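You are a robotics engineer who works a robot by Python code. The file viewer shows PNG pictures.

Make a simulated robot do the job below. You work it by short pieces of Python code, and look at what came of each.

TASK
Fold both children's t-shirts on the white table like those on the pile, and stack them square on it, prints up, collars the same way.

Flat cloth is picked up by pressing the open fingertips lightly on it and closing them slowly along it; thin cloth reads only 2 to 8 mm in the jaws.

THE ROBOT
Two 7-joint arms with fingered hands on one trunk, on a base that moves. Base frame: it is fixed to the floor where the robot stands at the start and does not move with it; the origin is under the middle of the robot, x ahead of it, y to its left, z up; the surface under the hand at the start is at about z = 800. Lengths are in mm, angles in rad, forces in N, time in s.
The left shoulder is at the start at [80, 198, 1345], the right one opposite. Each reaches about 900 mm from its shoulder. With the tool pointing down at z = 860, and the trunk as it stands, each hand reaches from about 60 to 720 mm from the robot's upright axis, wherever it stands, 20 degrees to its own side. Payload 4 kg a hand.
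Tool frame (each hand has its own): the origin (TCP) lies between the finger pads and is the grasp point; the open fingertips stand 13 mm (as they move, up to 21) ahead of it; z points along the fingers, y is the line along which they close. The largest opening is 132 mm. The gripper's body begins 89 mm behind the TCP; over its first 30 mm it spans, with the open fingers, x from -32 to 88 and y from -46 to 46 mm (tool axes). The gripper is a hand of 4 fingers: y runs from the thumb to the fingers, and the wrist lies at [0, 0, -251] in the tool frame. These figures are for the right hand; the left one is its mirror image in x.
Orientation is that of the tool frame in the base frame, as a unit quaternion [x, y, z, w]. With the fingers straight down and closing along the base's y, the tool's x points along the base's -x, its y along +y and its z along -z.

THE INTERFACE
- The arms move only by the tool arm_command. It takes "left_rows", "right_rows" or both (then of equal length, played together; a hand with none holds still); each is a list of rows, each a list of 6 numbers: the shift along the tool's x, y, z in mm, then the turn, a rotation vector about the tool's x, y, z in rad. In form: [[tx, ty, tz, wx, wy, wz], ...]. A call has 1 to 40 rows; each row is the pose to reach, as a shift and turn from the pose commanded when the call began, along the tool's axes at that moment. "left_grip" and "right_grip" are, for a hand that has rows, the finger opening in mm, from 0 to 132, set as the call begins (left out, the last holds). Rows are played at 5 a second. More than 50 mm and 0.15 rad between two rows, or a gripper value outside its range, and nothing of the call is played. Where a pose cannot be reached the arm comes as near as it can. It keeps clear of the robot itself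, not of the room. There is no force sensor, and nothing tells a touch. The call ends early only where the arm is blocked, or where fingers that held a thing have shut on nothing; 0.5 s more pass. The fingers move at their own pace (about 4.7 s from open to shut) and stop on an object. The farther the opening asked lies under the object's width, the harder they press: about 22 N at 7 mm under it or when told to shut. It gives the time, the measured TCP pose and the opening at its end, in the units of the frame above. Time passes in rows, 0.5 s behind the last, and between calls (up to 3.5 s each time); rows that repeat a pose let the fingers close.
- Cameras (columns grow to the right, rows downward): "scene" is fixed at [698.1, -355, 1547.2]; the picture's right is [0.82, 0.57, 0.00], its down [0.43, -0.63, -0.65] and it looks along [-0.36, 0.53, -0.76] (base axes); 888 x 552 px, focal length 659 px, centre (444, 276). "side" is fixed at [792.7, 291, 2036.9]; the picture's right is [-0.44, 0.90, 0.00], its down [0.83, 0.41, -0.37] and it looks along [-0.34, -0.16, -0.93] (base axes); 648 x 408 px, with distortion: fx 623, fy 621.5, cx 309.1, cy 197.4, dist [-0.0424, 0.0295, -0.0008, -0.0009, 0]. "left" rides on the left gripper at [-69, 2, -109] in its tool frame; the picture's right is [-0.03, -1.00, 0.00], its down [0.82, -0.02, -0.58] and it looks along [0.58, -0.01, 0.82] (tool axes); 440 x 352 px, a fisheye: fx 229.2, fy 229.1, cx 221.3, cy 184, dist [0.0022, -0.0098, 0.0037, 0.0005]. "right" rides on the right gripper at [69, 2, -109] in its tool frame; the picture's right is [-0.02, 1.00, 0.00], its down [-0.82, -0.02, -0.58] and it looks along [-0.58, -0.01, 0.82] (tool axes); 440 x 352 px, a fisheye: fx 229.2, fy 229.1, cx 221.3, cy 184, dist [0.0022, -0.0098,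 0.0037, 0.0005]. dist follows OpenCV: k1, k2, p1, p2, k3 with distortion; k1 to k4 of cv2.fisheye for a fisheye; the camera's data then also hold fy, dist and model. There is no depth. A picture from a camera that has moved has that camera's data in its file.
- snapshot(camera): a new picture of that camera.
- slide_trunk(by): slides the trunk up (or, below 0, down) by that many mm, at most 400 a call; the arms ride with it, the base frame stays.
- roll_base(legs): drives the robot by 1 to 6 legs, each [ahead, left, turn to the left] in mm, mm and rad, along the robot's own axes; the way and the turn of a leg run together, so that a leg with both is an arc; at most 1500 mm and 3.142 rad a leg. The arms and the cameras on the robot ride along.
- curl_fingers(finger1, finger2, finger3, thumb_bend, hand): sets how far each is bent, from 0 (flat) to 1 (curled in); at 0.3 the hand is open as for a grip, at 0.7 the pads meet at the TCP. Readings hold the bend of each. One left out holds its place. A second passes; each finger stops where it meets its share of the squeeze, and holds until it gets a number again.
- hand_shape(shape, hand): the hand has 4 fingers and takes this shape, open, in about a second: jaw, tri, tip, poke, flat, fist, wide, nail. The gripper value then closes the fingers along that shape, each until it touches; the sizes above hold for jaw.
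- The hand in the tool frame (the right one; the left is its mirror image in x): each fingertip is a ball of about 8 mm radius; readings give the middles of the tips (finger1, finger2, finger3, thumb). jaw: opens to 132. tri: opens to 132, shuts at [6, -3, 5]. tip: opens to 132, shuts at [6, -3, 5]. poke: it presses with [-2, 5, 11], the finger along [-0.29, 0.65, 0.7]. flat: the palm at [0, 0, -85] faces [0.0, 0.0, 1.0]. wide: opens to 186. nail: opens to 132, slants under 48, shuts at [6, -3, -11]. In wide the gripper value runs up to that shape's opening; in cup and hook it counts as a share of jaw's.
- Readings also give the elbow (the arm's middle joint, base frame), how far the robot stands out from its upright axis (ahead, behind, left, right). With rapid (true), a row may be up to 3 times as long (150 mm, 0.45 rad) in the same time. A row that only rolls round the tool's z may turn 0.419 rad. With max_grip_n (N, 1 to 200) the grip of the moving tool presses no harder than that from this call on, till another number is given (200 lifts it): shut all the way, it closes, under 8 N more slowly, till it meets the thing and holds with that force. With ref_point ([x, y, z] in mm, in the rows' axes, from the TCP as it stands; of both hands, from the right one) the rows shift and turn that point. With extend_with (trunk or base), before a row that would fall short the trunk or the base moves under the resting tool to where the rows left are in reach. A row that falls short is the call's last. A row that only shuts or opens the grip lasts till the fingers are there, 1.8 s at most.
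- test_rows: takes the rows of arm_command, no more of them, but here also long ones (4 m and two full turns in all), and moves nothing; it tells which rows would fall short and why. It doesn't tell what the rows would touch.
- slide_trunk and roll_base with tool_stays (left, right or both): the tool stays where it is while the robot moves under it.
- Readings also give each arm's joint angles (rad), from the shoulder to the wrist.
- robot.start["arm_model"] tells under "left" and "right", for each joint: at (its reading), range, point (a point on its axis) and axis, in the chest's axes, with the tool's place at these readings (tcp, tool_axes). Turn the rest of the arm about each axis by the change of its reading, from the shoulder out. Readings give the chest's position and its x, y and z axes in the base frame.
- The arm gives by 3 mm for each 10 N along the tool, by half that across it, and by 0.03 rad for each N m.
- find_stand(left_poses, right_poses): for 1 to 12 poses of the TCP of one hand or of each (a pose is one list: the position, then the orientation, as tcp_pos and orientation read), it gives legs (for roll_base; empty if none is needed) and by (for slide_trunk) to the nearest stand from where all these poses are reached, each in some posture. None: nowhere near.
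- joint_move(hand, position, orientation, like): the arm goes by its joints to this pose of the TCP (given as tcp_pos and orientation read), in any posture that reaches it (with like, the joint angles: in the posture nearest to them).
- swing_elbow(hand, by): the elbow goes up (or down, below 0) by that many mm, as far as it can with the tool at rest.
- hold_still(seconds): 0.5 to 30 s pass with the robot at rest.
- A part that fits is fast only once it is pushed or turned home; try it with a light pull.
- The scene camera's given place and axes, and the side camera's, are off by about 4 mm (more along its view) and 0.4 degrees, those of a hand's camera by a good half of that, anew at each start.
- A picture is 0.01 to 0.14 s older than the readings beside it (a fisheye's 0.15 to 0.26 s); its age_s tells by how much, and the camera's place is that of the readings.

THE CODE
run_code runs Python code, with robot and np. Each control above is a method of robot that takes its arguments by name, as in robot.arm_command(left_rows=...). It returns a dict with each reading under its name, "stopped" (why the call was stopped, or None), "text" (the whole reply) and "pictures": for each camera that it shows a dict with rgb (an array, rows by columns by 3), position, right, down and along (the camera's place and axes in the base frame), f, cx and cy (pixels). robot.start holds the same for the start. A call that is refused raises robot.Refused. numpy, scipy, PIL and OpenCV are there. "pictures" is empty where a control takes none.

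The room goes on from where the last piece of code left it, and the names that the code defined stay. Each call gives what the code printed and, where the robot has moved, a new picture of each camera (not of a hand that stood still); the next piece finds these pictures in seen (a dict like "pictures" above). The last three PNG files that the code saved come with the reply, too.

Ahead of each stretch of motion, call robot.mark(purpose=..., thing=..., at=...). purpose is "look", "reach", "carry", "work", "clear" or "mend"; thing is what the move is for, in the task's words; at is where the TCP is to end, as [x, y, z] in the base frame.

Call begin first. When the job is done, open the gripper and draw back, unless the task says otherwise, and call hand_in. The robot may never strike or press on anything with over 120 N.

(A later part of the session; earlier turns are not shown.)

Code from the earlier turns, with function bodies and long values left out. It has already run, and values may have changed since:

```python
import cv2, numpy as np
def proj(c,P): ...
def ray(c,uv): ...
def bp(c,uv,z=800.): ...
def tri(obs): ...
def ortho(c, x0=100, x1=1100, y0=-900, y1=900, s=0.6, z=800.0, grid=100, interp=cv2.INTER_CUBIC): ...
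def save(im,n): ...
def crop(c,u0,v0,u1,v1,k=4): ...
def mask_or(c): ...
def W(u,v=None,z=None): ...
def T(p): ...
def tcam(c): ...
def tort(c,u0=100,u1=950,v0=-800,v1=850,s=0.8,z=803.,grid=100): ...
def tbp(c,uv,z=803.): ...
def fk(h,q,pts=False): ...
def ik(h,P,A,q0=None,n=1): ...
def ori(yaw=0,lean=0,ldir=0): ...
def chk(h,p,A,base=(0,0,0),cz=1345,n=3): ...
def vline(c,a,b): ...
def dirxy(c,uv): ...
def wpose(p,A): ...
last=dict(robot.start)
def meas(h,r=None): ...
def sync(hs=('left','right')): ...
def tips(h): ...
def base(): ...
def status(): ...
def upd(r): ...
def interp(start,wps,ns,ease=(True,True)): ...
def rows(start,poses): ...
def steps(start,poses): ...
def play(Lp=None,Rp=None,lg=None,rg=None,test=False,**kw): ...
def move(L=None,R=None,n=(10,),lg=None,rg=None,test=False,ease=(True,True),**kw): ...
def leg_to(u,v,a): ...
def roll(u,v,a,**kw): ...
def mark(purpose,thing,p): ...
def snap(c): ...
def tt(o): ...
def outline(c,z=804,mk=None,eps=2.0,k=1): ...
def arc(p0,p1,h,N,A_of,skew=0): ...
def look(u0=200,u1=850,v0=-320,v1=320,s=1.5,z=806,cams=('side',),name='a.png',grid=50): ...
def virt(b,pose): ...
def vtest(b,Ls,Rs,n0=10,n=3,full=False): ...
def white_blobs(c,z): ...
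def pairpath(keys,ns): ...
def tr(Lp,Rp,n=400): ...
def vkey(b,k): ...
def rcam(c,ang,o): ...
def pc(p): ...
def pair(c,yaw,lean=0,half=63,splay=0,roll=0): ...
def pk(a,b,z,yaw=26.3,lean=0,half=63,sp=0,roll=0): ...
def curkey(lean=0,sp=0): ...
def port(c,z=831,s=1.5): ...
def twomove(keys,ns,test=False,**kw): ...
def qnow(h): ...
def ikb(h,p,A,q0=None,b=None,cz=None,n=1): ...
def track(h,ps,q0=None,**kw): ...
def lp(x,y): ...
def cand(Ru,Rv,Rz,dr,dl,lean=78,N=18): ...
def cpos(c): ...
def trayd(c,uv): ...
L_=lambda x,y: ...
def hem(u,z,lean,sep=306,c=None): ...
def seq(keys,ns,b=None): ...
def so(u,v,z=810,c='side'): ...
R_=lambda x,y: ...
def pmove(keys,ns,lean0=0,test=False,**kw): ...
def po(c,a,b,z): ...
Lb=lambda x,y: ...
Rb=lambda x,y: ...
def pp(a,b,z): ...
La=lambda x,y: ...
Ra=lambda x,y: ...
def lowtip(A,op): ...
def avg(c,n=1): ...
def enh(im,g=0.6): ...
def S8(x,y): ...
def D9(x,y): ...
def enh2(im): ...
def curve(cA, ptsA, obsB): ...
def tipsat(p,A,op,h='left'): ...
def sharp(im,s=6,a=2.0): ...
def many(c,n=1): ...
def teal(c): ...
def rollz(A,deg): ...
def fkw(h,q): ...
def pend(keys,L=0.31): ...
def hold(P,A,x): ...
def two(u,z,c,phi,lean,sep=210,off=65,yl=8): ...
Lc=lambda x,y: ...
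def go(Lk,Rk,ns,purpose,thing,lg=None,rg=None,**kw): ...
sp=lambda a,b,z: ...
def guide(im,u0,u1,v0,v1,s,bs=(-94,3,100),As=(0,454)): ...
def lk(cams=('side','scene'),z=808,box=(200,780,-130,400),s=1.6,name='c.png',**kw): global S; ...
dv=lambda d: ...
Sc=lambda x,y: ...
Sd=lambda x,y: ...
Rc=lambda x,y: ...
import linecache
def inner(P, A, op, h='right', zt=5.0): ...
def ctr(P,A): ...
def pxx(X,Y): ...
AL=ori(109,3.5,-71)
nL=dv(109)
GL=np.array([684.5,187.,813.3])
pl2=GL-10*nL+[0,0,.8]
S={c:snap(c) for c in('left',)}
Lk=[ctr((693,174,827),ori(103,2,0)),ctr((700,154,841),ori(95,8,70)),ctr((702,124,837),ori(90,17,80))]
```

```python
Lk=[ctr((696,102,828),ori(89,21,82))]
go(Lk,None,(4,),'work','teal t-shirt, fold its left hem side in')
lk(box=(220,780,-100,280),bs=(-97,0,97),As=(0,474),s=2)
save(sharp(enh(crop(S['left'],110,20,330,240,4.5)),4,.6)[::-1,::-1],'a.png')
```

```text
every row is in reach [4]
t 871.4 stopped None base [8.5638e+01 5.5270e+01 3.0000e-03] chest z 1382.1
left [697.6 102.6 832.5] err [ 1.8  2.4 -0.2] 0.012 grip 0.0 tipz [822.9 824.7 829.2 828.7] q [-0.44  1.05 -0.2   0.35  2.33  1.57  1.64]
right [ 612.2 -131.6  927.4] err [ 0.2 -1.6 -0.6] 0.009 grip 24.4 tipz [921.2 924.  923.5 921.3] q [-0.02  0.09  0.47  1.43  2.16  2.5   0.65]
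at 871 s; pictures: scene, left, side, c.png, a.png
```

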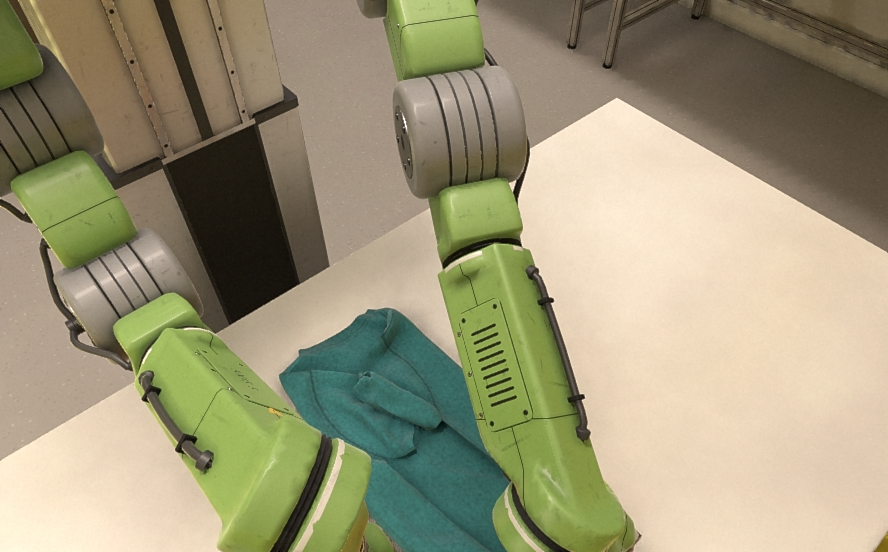

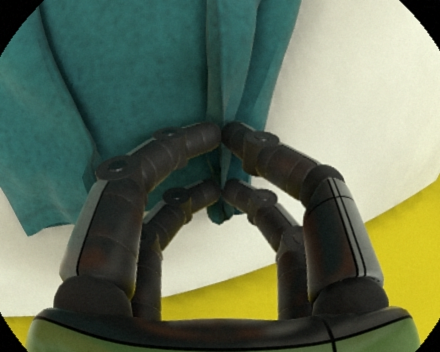

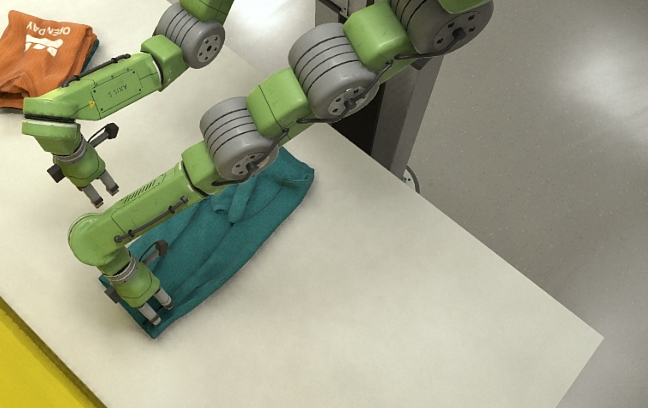

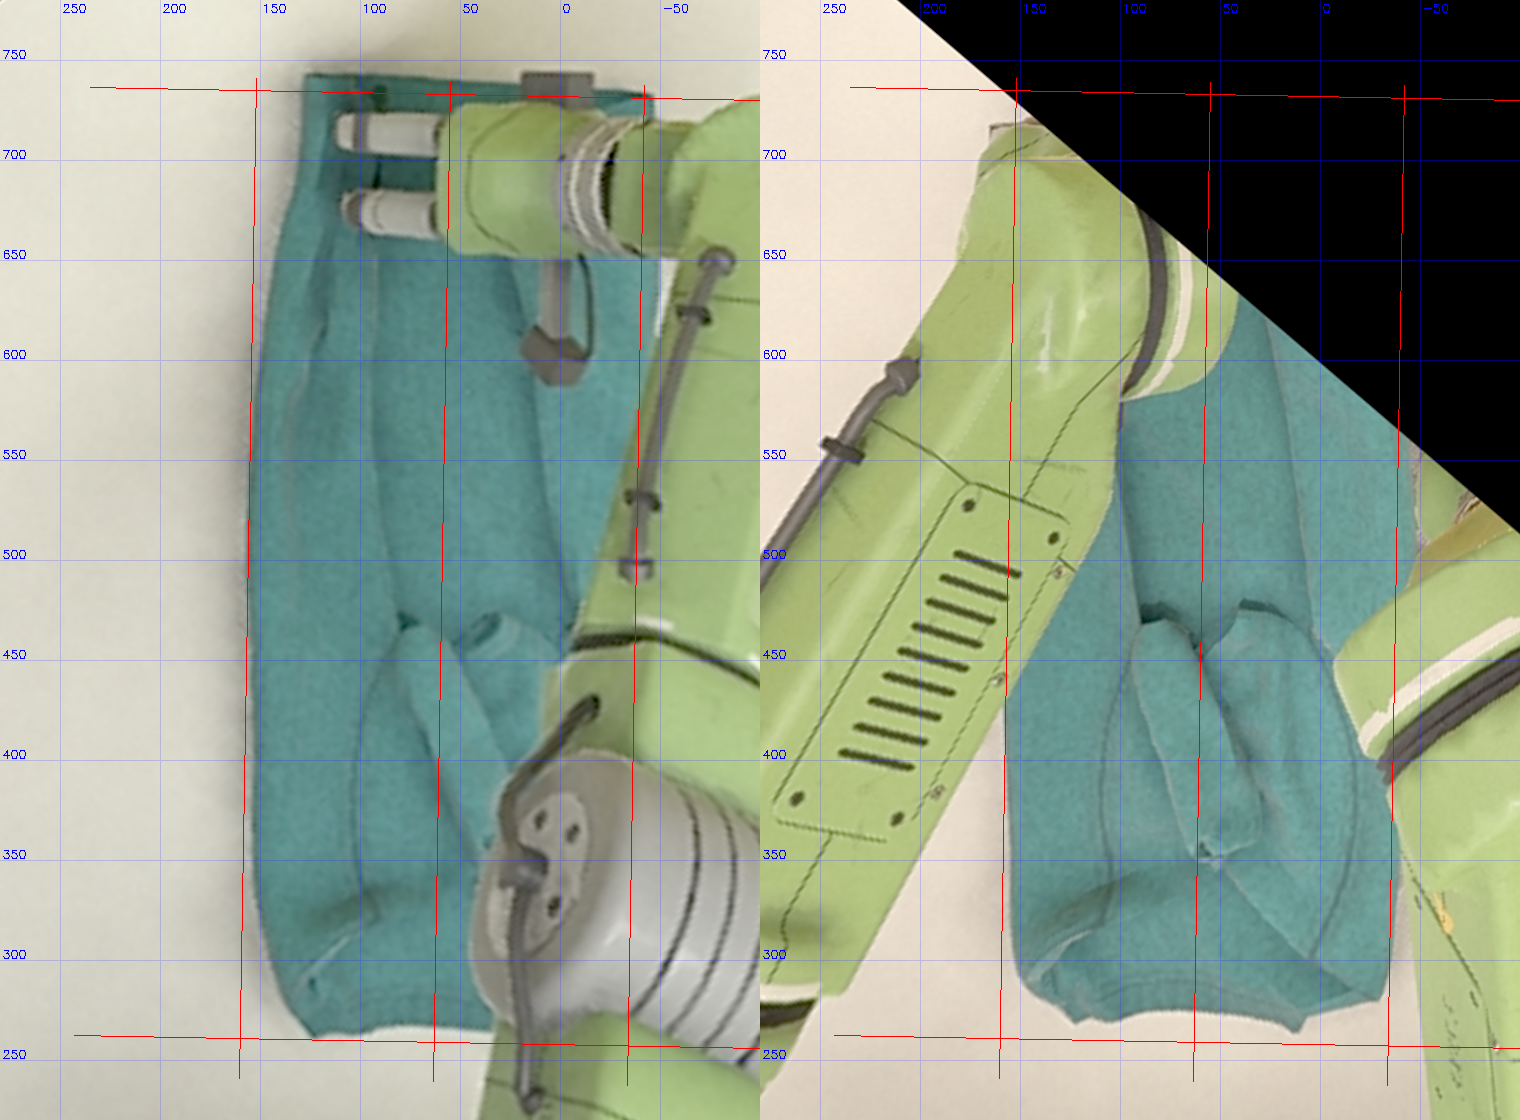

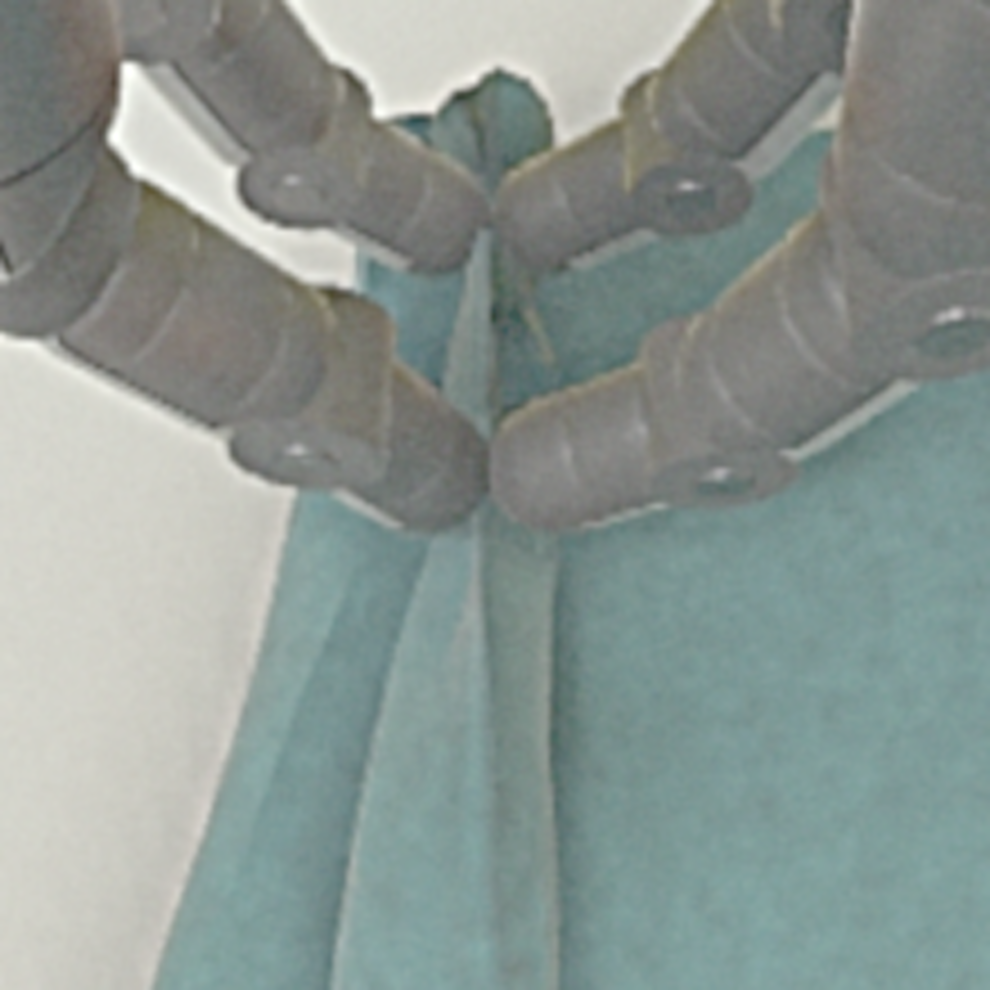

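```python
go([ctr((694,114,825),ori(89,12,78))],None,(3,),'work','teal t-shirt, fold its left hem side in')
Lk=[ctr((694,112,826),ori(89,6,60)),ctr((693,104,836),ori(89,4,30)),ctr((675,108,870),ori(90,3,0))]
go(Lk,None,(3,2,3),'clear','teal t-shirt, its left hem corner',lg=24)
lk(box=(220,780,-100,280),bs=(-97,0,97),As=(0,474),s=2)
save(sharp(enh(crop(S['left'],110,20,330,240,4.5)),4,.6)[::-1,::-1],'a.png')
save(guide(enh(tort(S['left'],560,780,-20,200,4,808,20)),560,780,-20,200,4,bs=(-97,0,97),As=(0,474)),'b.png')
```

```text
every row is in reach [3]
t 873.1 stopped None base [8.5638e+01 5.5270e+01 3.0000e-03] chest z 1382.2
left [692.4 116.4 830. ] err [-1.4  3.4  0.1] 0.006 grip 0.0 tipz [821.4 823.  825.1 825.1] q [-0.35  0.74 -0.09  0.8   2.38  1.8   1.37]
right [ 612.2 -131.6  927.3] err [ 0.2 -1.6 -0.7] 0.009 grip 24.4 tipz [921.1 923.9 923.4 921.2] q [-0.02  0.09  0.47  1.42  2.16  2.5   0.65]
every row is in reach [3, 2, 3]
t 875.3 stopped None base [8.5638e+01 5.5270e+01 3.0000e-03] chest z 1382.2
left [674.  111.5 876.4] err [-0.8  3.5  1.4] 0.007 grip 25.4 tipz [870.1 872.3 872.2 870.5] q [-0.28  0.49  0.08  1.16  2.43  2.07  1.15]
right [ 612.2 -131.5  927.5] err [ 0.2 -1.5 -0.5] 0.009 grip 24.4 tipz [921.3 924.1 923.6 921.4] q [-0.02  0.09  0.47  1.42  2.16  2.5   0.66]
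at 875 s; pictures: scene, left, side, c.png, a.png, b.png
```

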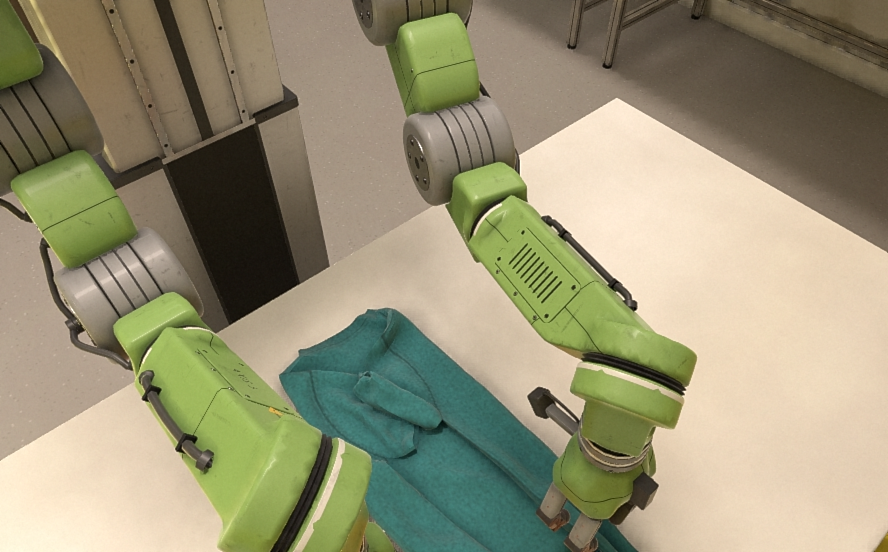

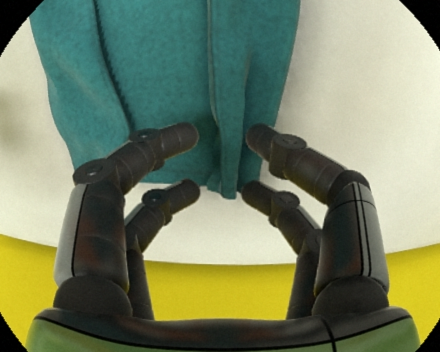

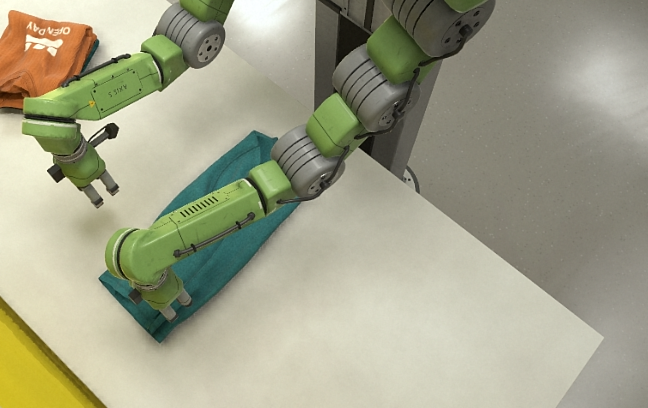

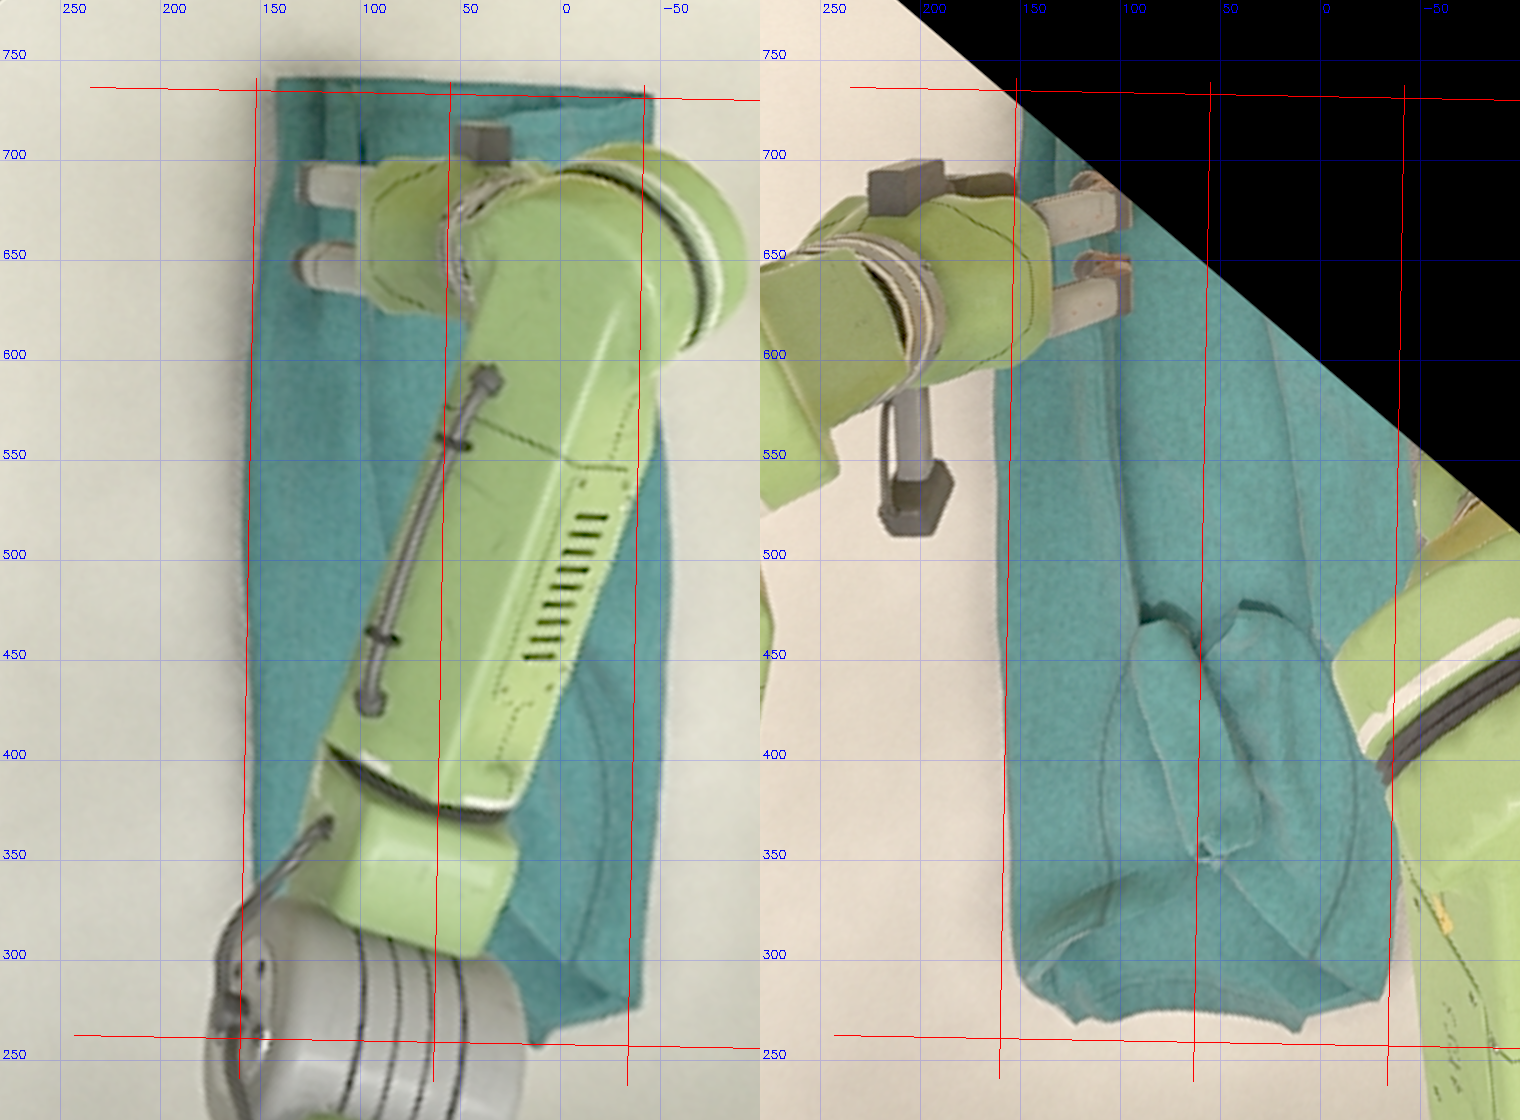

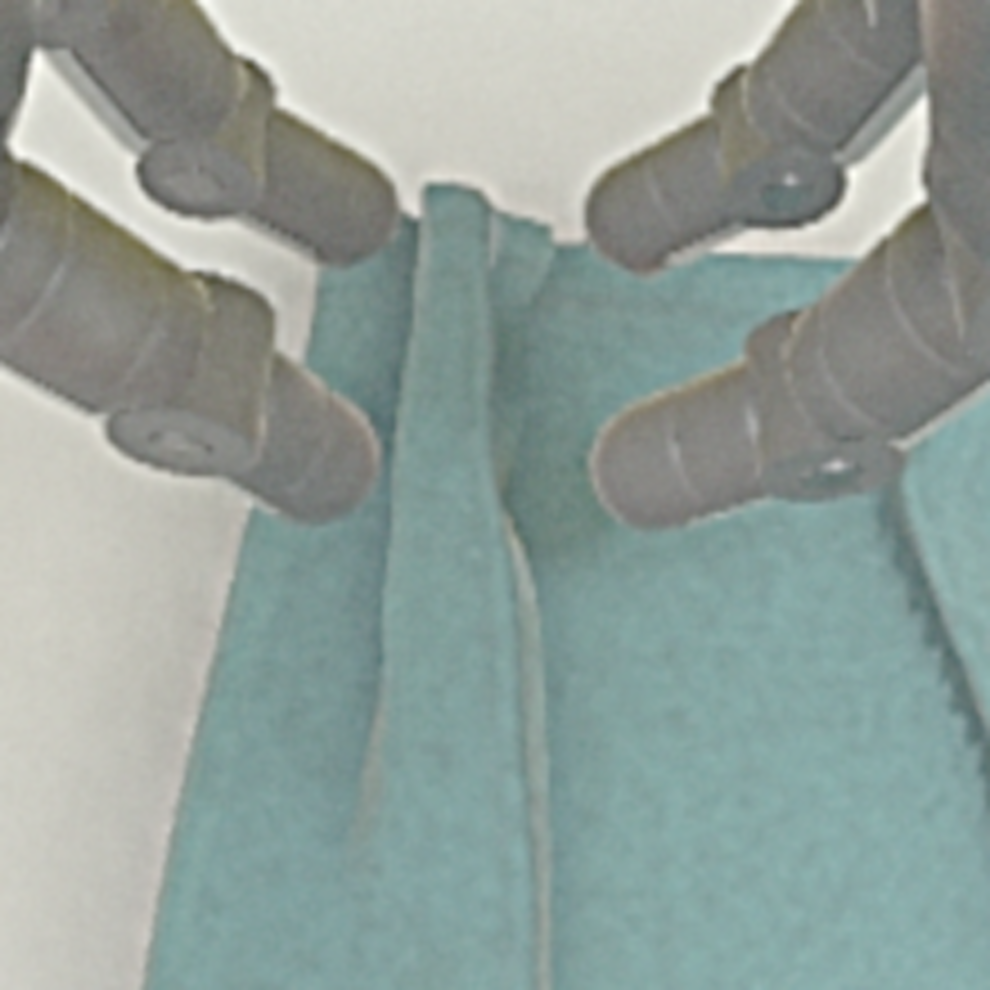

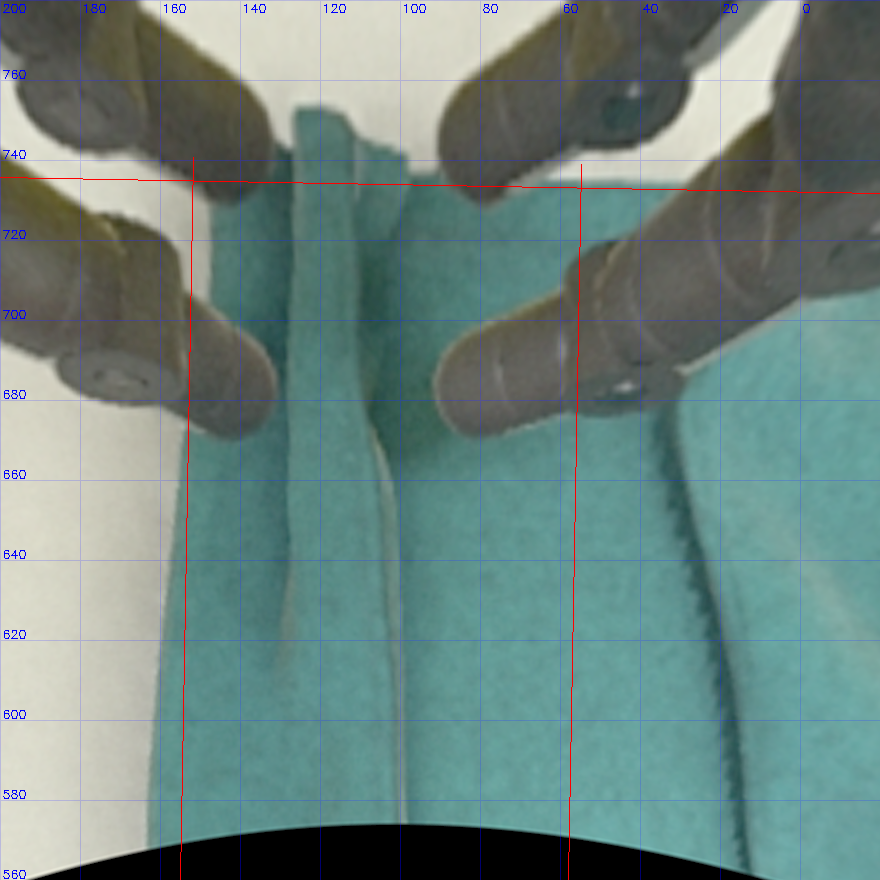

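```python
Lk=[ctr((700,120,845),ori(90,3,0)),ctr((703,120,825),ori(90,3,0)),ctr((703,66,824),ori(90,4,-30)),ctr((690,66,870),ori(90,3,0)),ctr((600,190,930),ori(80,2,0))]
go(Lk,None,(2,2,5,3,5),'work','teal t-shirt, smooth its left hem corner')
lk(box=(220,780,-100,280),bs=(-97,0,97),As=(0,474),s=2)
save(guide(enh(tort(S['left'],520,780,-60,220,3.5,808,20)),520,780,-60,220,3.5,bs=(-97,0,97),As=(0,474)),'b.png')
```

```text
every row is in reach [2, 2, 5, 3, 5]
t 879.6 stopped None base [8.5638e+01 5.5270e+01 3.0000e-03] chest z 1385.3
left [599.  194.4 935.1] err [-0.8  4.4  0.1] 0.007 grip 25.4 tipz [929.2 930.5 930.6 929.6] q [-0.14  0.06  0.51  1.42  2.12  2.55  0.51]
right [ 612.2 -131.2  927.5] err [ 0.2 -1.2 -0.5] 0.009 grip 24.4 tipz [921.3 924.1 923.6 921.4] q [-0.02  0.12  0.39  1.47  2.16  2.51  0.65]
at 880 s; pictures: scene, left, side, c.png, b.png
```

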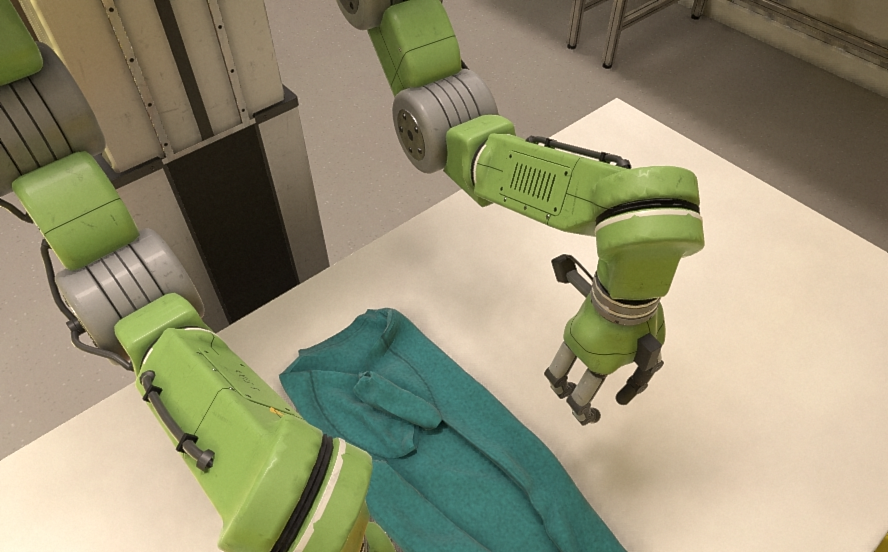

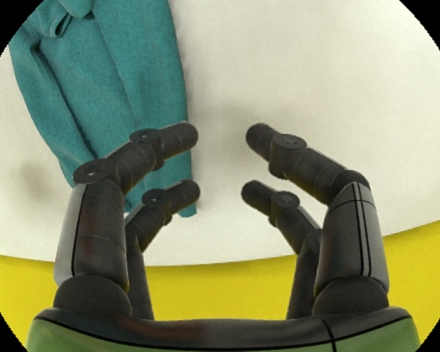

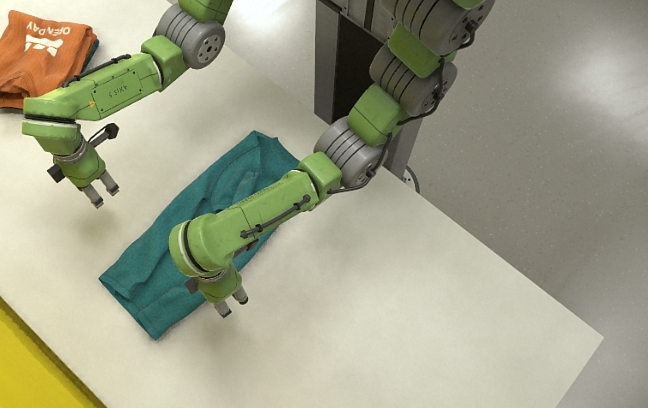

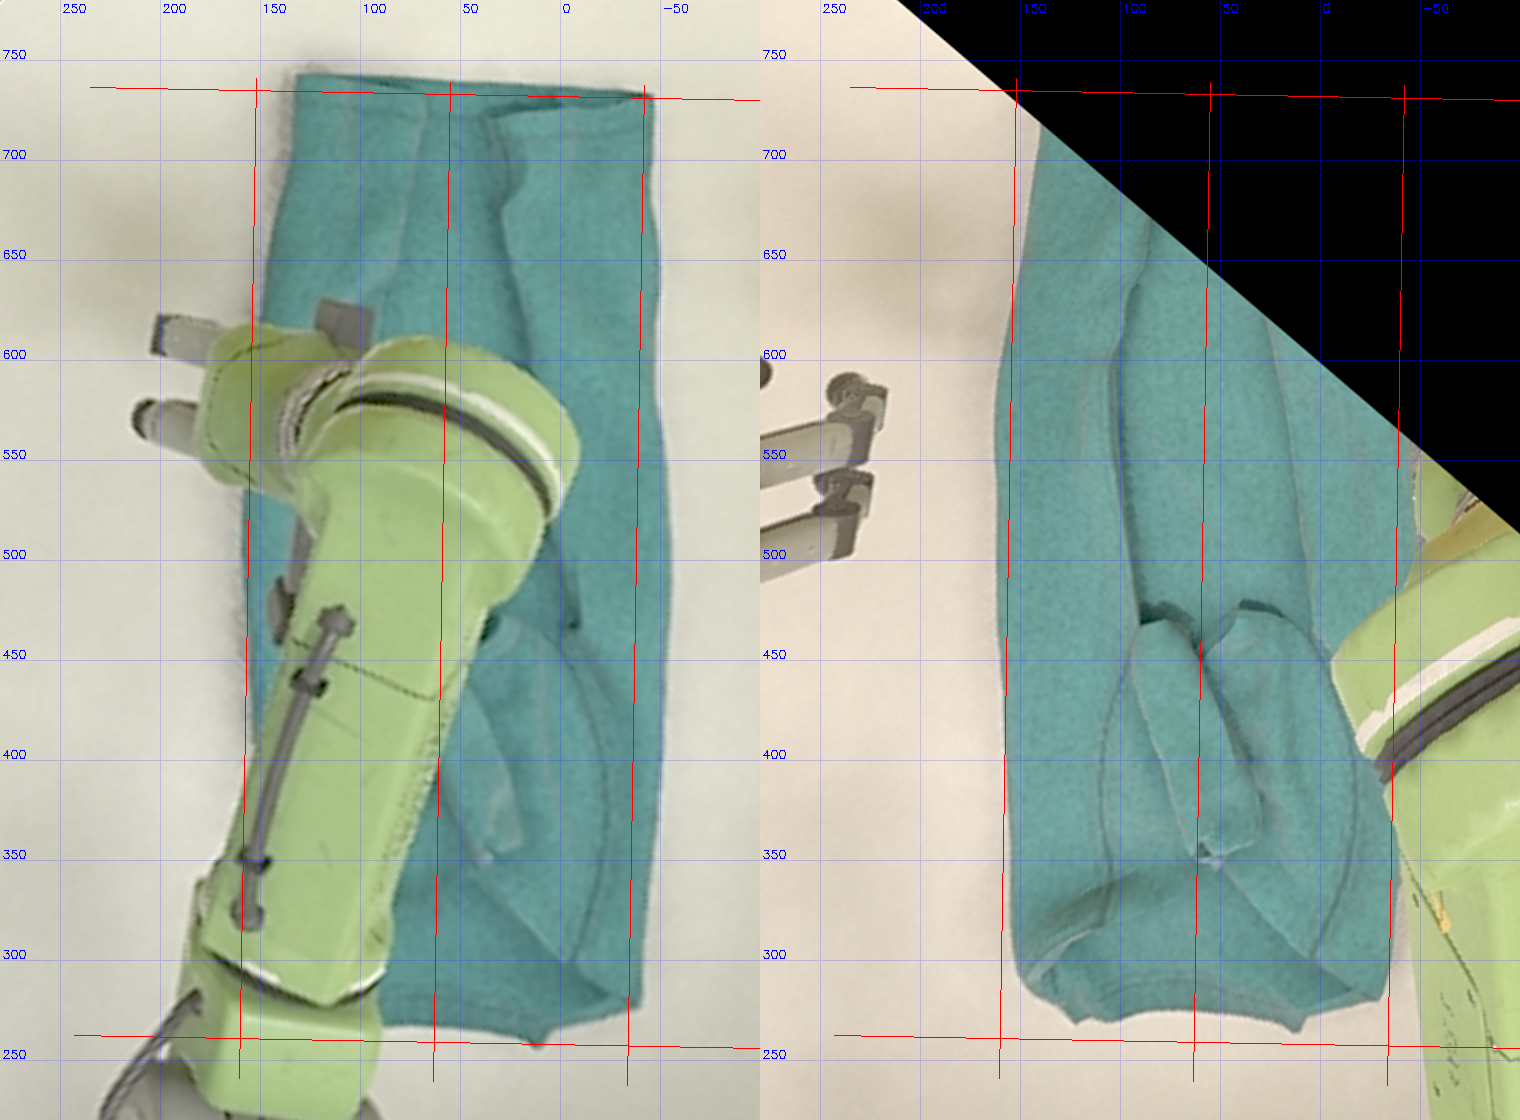

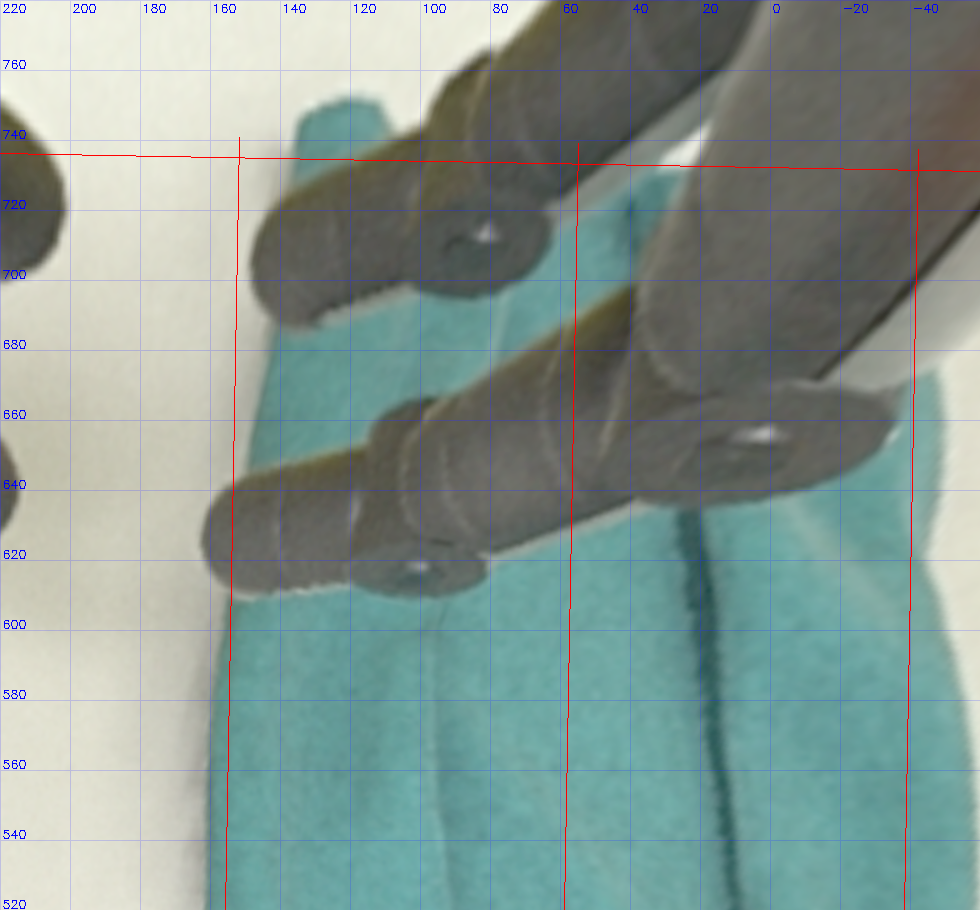

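```python
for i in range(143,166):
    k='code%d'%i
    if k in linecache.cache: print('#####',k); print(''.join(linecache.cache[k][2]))
save(np.hstack([sharp(enh(tort(S[c],230,400,-70,190,3.2,808,20)),3,.6) for c in('side','scene')]),'a.png')
```

```text
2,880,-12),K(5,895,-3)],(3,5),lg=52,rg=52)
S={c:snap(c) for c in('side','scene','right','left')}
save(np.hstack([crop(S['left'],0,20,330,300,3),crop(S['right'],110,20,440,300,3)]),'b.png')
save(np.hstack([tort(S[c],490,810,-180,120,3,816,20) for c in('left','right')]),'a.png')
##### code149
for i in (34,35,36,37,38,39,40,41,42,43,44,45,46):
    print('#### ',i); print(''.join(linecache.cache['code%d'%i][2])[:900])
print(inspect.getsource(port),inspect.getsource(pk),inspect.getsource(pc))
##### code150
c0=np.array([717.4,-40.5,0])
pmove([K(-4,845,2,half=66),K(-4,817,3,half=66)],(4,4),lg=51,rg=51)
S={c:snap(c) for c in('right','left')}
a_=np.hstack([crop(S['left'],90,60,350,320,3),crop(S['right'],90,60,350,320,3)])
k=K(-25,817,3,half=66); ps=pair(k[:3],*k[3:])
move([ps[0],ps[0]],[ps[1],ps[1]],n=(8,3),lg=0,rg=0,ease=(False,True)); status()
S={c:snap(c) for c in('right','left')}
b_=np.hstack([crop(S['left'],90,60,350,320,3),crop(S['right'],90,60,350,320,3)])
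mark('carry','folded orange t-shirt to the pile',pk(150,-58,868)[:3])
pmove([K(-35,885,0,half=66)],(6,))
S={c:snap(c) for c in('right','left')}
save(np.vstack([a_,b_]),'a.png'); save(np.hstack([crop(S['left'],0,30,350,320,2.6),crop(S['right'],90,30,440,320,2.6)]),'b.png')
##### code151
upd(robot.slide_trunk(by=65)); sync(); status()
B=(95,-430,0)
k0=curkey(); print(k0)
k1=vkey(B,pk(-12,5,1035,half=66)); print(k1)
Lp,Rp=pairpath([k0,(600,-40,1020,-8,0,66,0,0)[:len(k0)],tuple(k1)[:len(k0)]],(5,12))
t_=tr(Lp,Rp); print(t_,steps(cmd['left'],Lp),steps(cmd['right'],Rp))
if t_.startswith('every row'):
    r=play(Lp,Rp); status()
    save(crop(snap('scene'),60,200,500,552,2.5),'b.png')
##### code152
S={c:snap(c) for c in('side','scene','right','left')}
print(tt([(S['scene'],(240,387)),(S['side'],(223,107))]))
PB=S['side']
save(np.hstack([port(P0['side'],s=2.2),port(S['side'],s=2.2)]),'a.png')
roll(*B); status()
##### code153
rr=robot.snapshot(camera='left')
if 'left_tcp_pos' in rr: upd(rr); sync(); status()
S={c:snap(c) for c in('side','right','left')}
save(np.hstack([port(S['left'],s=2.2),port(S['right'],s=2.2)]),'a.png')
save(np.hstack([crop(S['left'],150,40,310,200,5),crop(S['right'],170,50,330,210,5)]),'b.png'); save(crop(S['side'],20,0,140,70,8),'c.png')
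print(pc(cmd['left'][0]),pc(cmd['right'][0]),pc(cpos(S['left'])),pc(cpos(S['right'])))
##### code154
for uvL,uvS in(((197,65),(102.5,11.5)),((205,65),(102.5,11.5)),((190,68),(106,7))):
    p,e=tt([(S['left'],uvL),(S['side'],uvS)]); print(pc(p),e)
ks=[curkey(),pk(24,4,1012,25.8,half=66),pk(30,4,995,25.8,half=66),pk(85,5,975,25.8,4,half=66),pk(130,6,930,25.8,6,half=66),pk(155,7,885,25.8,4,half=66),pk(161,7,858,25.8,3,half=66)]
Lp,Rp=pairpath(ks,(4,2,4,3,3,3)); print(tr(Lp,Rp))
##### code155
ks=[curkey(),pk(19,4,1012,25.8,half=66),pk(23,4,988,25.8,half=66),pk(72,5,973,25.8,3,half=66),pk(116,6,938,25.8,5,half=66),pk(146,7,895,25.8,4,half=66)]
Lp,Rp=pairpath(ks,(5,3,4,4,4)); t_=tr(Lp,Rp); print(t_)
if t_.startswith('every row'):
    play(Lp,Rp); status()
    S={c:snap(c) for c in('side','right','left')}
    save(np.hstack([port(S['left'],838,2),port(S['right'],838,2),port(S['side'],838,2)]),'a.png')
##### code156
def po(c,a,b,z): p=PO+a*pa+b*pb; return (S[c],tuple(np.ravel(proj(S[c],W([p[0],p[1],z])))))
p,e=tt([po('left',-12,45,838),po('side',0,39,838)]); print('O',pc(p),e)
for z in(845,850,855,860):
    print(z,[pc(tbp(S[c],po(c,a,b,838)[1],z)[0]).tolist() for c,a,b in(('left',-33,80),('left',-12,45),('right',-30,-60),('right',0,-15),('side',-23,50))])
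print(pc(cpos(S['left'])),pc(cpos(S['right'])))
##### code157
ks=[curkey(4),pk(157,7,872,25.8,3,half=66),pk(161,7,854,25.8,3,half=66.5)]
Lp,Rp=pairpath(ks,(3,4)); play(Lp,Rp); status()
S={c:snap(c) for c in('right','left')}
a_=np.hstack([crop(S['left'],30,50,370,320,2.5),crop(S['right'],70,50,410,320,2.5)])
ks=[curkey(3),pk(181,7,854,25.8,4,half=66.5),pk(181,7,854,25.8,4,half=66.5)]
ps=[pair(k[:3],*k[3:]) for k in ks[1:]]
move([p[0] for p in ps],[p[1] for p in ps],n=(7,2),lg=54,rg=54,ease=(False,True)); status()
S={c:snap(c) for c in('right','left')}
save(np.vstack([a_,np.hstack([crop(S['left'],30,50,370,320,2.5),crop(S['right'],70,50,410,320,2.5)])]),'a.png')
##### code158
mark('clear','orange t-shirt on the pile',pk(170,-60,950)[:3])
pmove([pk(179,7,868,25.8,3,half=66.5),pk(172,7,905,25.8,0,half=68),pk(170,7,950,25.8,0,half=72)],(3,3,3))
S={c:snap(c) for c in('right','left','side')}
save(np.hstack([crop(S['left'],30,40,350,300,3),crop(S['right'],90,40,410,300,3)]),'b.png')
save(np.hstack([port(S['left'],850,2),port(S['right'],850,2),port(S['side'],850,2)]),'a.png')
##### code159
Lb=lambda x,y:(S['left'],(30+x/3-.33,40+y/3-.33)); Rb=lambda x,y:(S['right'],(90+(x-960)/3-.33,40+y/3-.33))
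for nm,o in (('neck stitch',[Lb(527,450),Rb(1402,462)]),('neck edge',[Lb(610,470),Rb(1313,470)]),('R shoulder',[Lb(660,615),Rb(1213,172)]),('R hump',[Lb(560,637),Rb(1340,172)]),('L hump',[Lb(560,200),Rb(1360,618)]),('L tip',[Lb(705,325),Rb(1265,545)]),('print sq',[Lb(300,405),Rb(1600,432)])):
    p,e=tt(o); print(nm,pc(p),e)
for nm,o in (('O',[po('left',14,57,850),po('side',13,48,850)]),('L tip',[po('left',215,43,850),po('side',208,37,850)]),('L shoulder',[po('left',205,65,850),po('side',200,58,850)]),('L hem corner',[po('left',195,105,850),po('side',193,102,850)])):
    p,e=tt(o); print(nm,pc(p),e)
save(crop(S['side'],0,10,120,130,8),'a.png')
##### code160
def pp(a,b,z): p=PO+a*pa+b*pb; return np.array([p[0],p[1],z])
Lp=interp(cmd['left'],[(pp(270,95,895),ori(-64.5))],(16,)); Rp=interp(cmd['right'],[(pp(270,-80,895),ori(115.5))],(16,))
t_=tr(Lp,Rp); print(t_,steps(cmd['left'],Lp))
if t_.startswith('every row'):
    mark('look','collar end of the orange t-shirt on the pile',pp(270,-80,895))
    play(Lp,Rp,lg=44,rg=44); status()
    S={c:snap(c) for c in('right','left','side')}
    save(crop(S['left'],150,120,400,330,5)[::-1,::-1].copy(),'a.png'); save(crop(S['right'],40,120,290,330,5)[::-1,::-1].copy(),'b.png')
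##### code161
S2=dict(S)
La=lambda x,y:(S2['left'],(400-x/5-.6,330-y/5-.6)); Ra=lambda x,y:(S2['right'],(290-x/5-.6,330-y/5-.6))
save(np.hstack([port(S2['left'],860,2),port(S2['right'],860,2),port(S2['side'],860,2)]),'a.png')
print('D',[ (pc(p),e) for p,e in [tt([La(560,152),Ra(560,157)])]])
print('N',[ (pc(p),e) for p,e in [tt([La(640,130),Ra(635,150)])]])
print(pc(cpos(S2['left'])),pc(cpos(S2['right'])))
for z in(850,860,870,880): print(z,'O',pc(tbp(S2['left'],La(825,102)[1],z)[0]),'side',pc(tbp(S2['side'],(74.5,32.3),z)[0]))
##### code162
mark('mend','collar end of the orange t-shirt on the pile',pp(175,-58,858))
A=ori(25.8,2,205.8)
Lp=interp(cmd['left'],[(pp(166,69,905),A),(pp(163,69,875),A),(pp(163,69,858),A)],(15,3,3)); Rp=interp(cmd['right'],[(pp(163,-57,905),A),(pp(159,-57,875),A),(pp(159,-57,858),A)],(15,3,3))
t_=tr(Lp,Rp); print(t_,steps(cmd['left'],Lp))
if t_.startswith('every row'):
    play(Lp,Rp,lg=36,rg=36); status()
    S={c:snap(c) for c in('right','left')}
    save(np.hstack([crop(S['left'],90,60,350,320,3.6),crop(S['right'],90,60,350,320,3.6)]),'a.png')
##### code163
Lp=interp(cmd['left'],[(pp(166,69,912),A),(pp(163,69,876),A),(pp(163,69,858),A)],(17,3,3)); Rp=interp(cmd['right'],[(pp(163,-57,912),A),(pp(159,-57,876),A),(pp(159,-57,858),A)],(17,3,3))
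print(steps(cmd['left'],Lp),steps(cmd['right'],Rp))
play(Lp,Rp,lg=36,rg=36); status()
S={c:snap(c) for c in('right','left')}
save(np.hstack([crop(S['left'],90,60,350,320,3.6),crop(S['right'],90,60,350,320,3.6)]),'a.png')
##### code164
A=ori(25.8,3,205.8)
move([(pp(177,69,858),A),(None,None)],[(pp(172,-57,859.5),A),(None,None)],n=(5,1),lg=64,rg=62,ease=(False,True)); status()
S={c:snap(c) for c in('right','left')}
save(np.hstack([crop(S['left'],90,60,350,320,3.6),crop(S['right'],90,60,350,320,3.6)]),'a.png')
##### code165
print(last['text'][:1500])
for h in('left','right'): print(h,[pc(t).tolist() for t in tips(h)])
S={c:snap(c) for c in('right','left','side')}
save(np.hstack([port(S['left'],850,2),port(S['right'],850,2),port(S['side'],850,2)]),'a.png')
at 880 s; pictures: a.png
```

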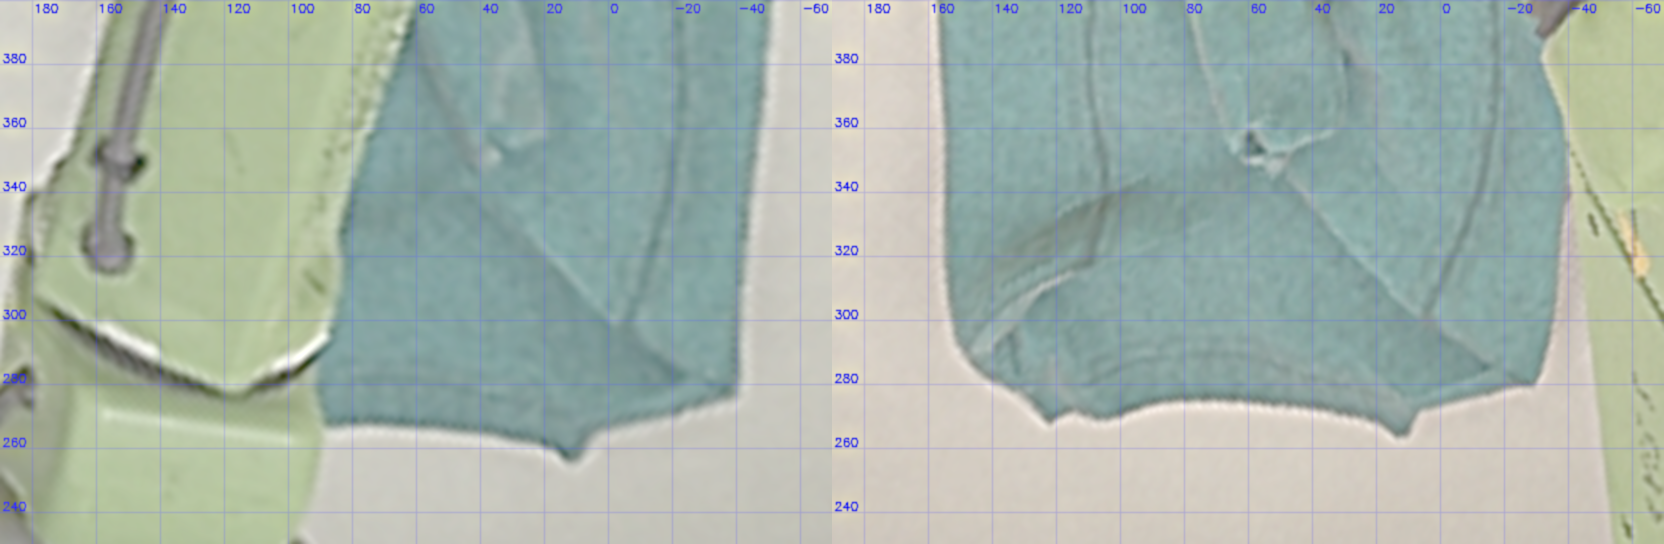

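```python
sync()
yaw=-1.7; ax=dv(yaw); c0=np.array([293,61.5,0])
K=lambda d,z,lean=0,half=62.5,yw=None:(*(c0+d*ax)[:2],z,yaw if yw is None else yw,lean,half)
ks=[K(4,850),K(0,814.5),K(13,815),K(28,870),K(92,952),K(208,990),K(325,945,-3),K(392,870,-4),K(412,842,-4),K(484,842,-15)]
ps=[pair(k[:3],*k[3:]) for k in ks]
p0=pair(K(60,905)[:3],yaw,0,85)
for db in (0,-15,15):
    print(db,vtest(base()+[db,0,0],[p0[0]]+[p[0] for p in ps],[p0[1]]+[p[1] for p in ps],13,3,full=True)[:400])
```

```text
Traceback (most recent call last):
  File "code352", line 9, in <module>
    print(db,vtest(base()+[db,0,0],[p0[0]]+[p[0] for p in ps],[p0[1]]+[p[1] for p in ps],13,3,full=True)[:400])
             ~~~~~^^^^^^^^^^^^^^^^^^^^^^^^^^^^^^^^^^^^^^^^^^^^^^^^^^^^^^^^^^^^^^^^^^^^^^^^^^^^^^^^^^^^^^
  File "code23", line 8, in vtest
    r=robot.test_rows(left_rows=rows(cmd['left'],interp(cmd['left'],Ls,ns)),right_rows=rows(cmd['right'],interp(cmd['right'],Rs,ns)))
Refused: the rows must be a list of 1 to 40 entries
at 880 s; pictures: none, as the robot has not moved
```

```python
for db in (0,-15,15):
    print(db,vtest(base()+[db,0,0],[p0[0]]+[p[0] for p in ps],[p0[1]]+[p[1] for p in ps],10,3,full=True)[:600])
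```

```text
0 every row is in reach
-15 every row is in reach
15 every row is in reach
at 880 s; pictures: scene, side
```

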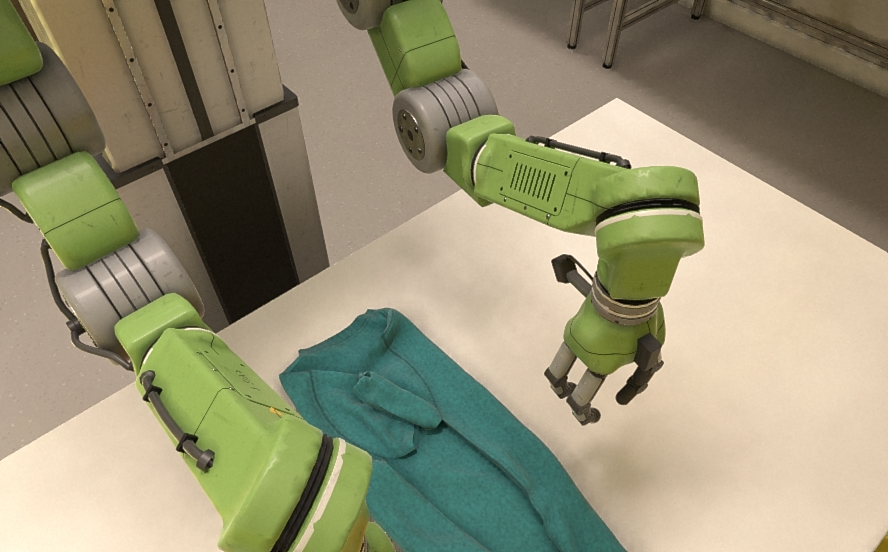

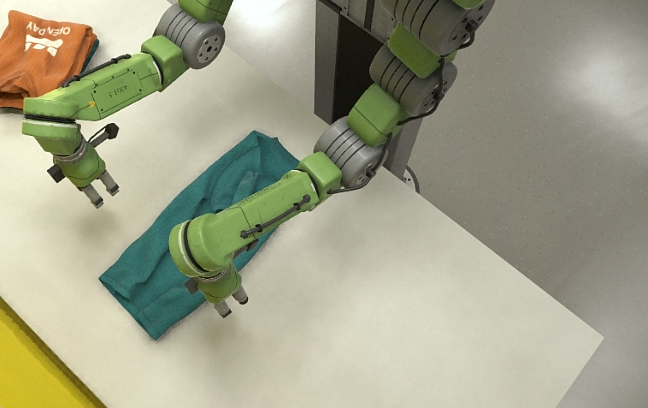

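```python
go([p0[0],ps[0][0]],[p0[1],ps[0][1]],(11,4),'reach','teal t-shirt, its shoulders',lg=30,rg=30)
S={c:snap(c) for c in('side','scene','right','left')}
ims=[]
for c in('left','right'):
    im=enh(tort(S[c],230,420,-70,190,3.3,808,20))
    for p,A in ps[1]:
        for t in tipsat(p,A,30): cv2.circle(im,(int((190-t[1])*3.3),int((420-t[0])*3.3)),26,(255,0,0),1)
    ims.append(im)
save(np.hstack(ims),'a.png')
```

```text
every row is in reach [17, 4]
t 884.9 stopped None base [8.5638e+01 5.5270e+01 3.0000e-03] chest z 1385.4
left [299.4 122.4 849.1] err [ 0.5 -1.5 -0.9] 0.006 grip 31.0 tipz [843.9 844.5 843.5 844.7] q [-0.79 -0.72  0.45  2.    2.4   2.14  0.03]
right [295.8  -0.9 849.4] err [ 0.7  0.2 -0.6] 0.008 grip 30.0 tipz [844.6 844.2 844.5 843.9] q [-0.84 -0.67  0.38  2.04  2.37  2.18  0.1 ]
at 885 s; pictures: scene, right, left, side, a.png
```

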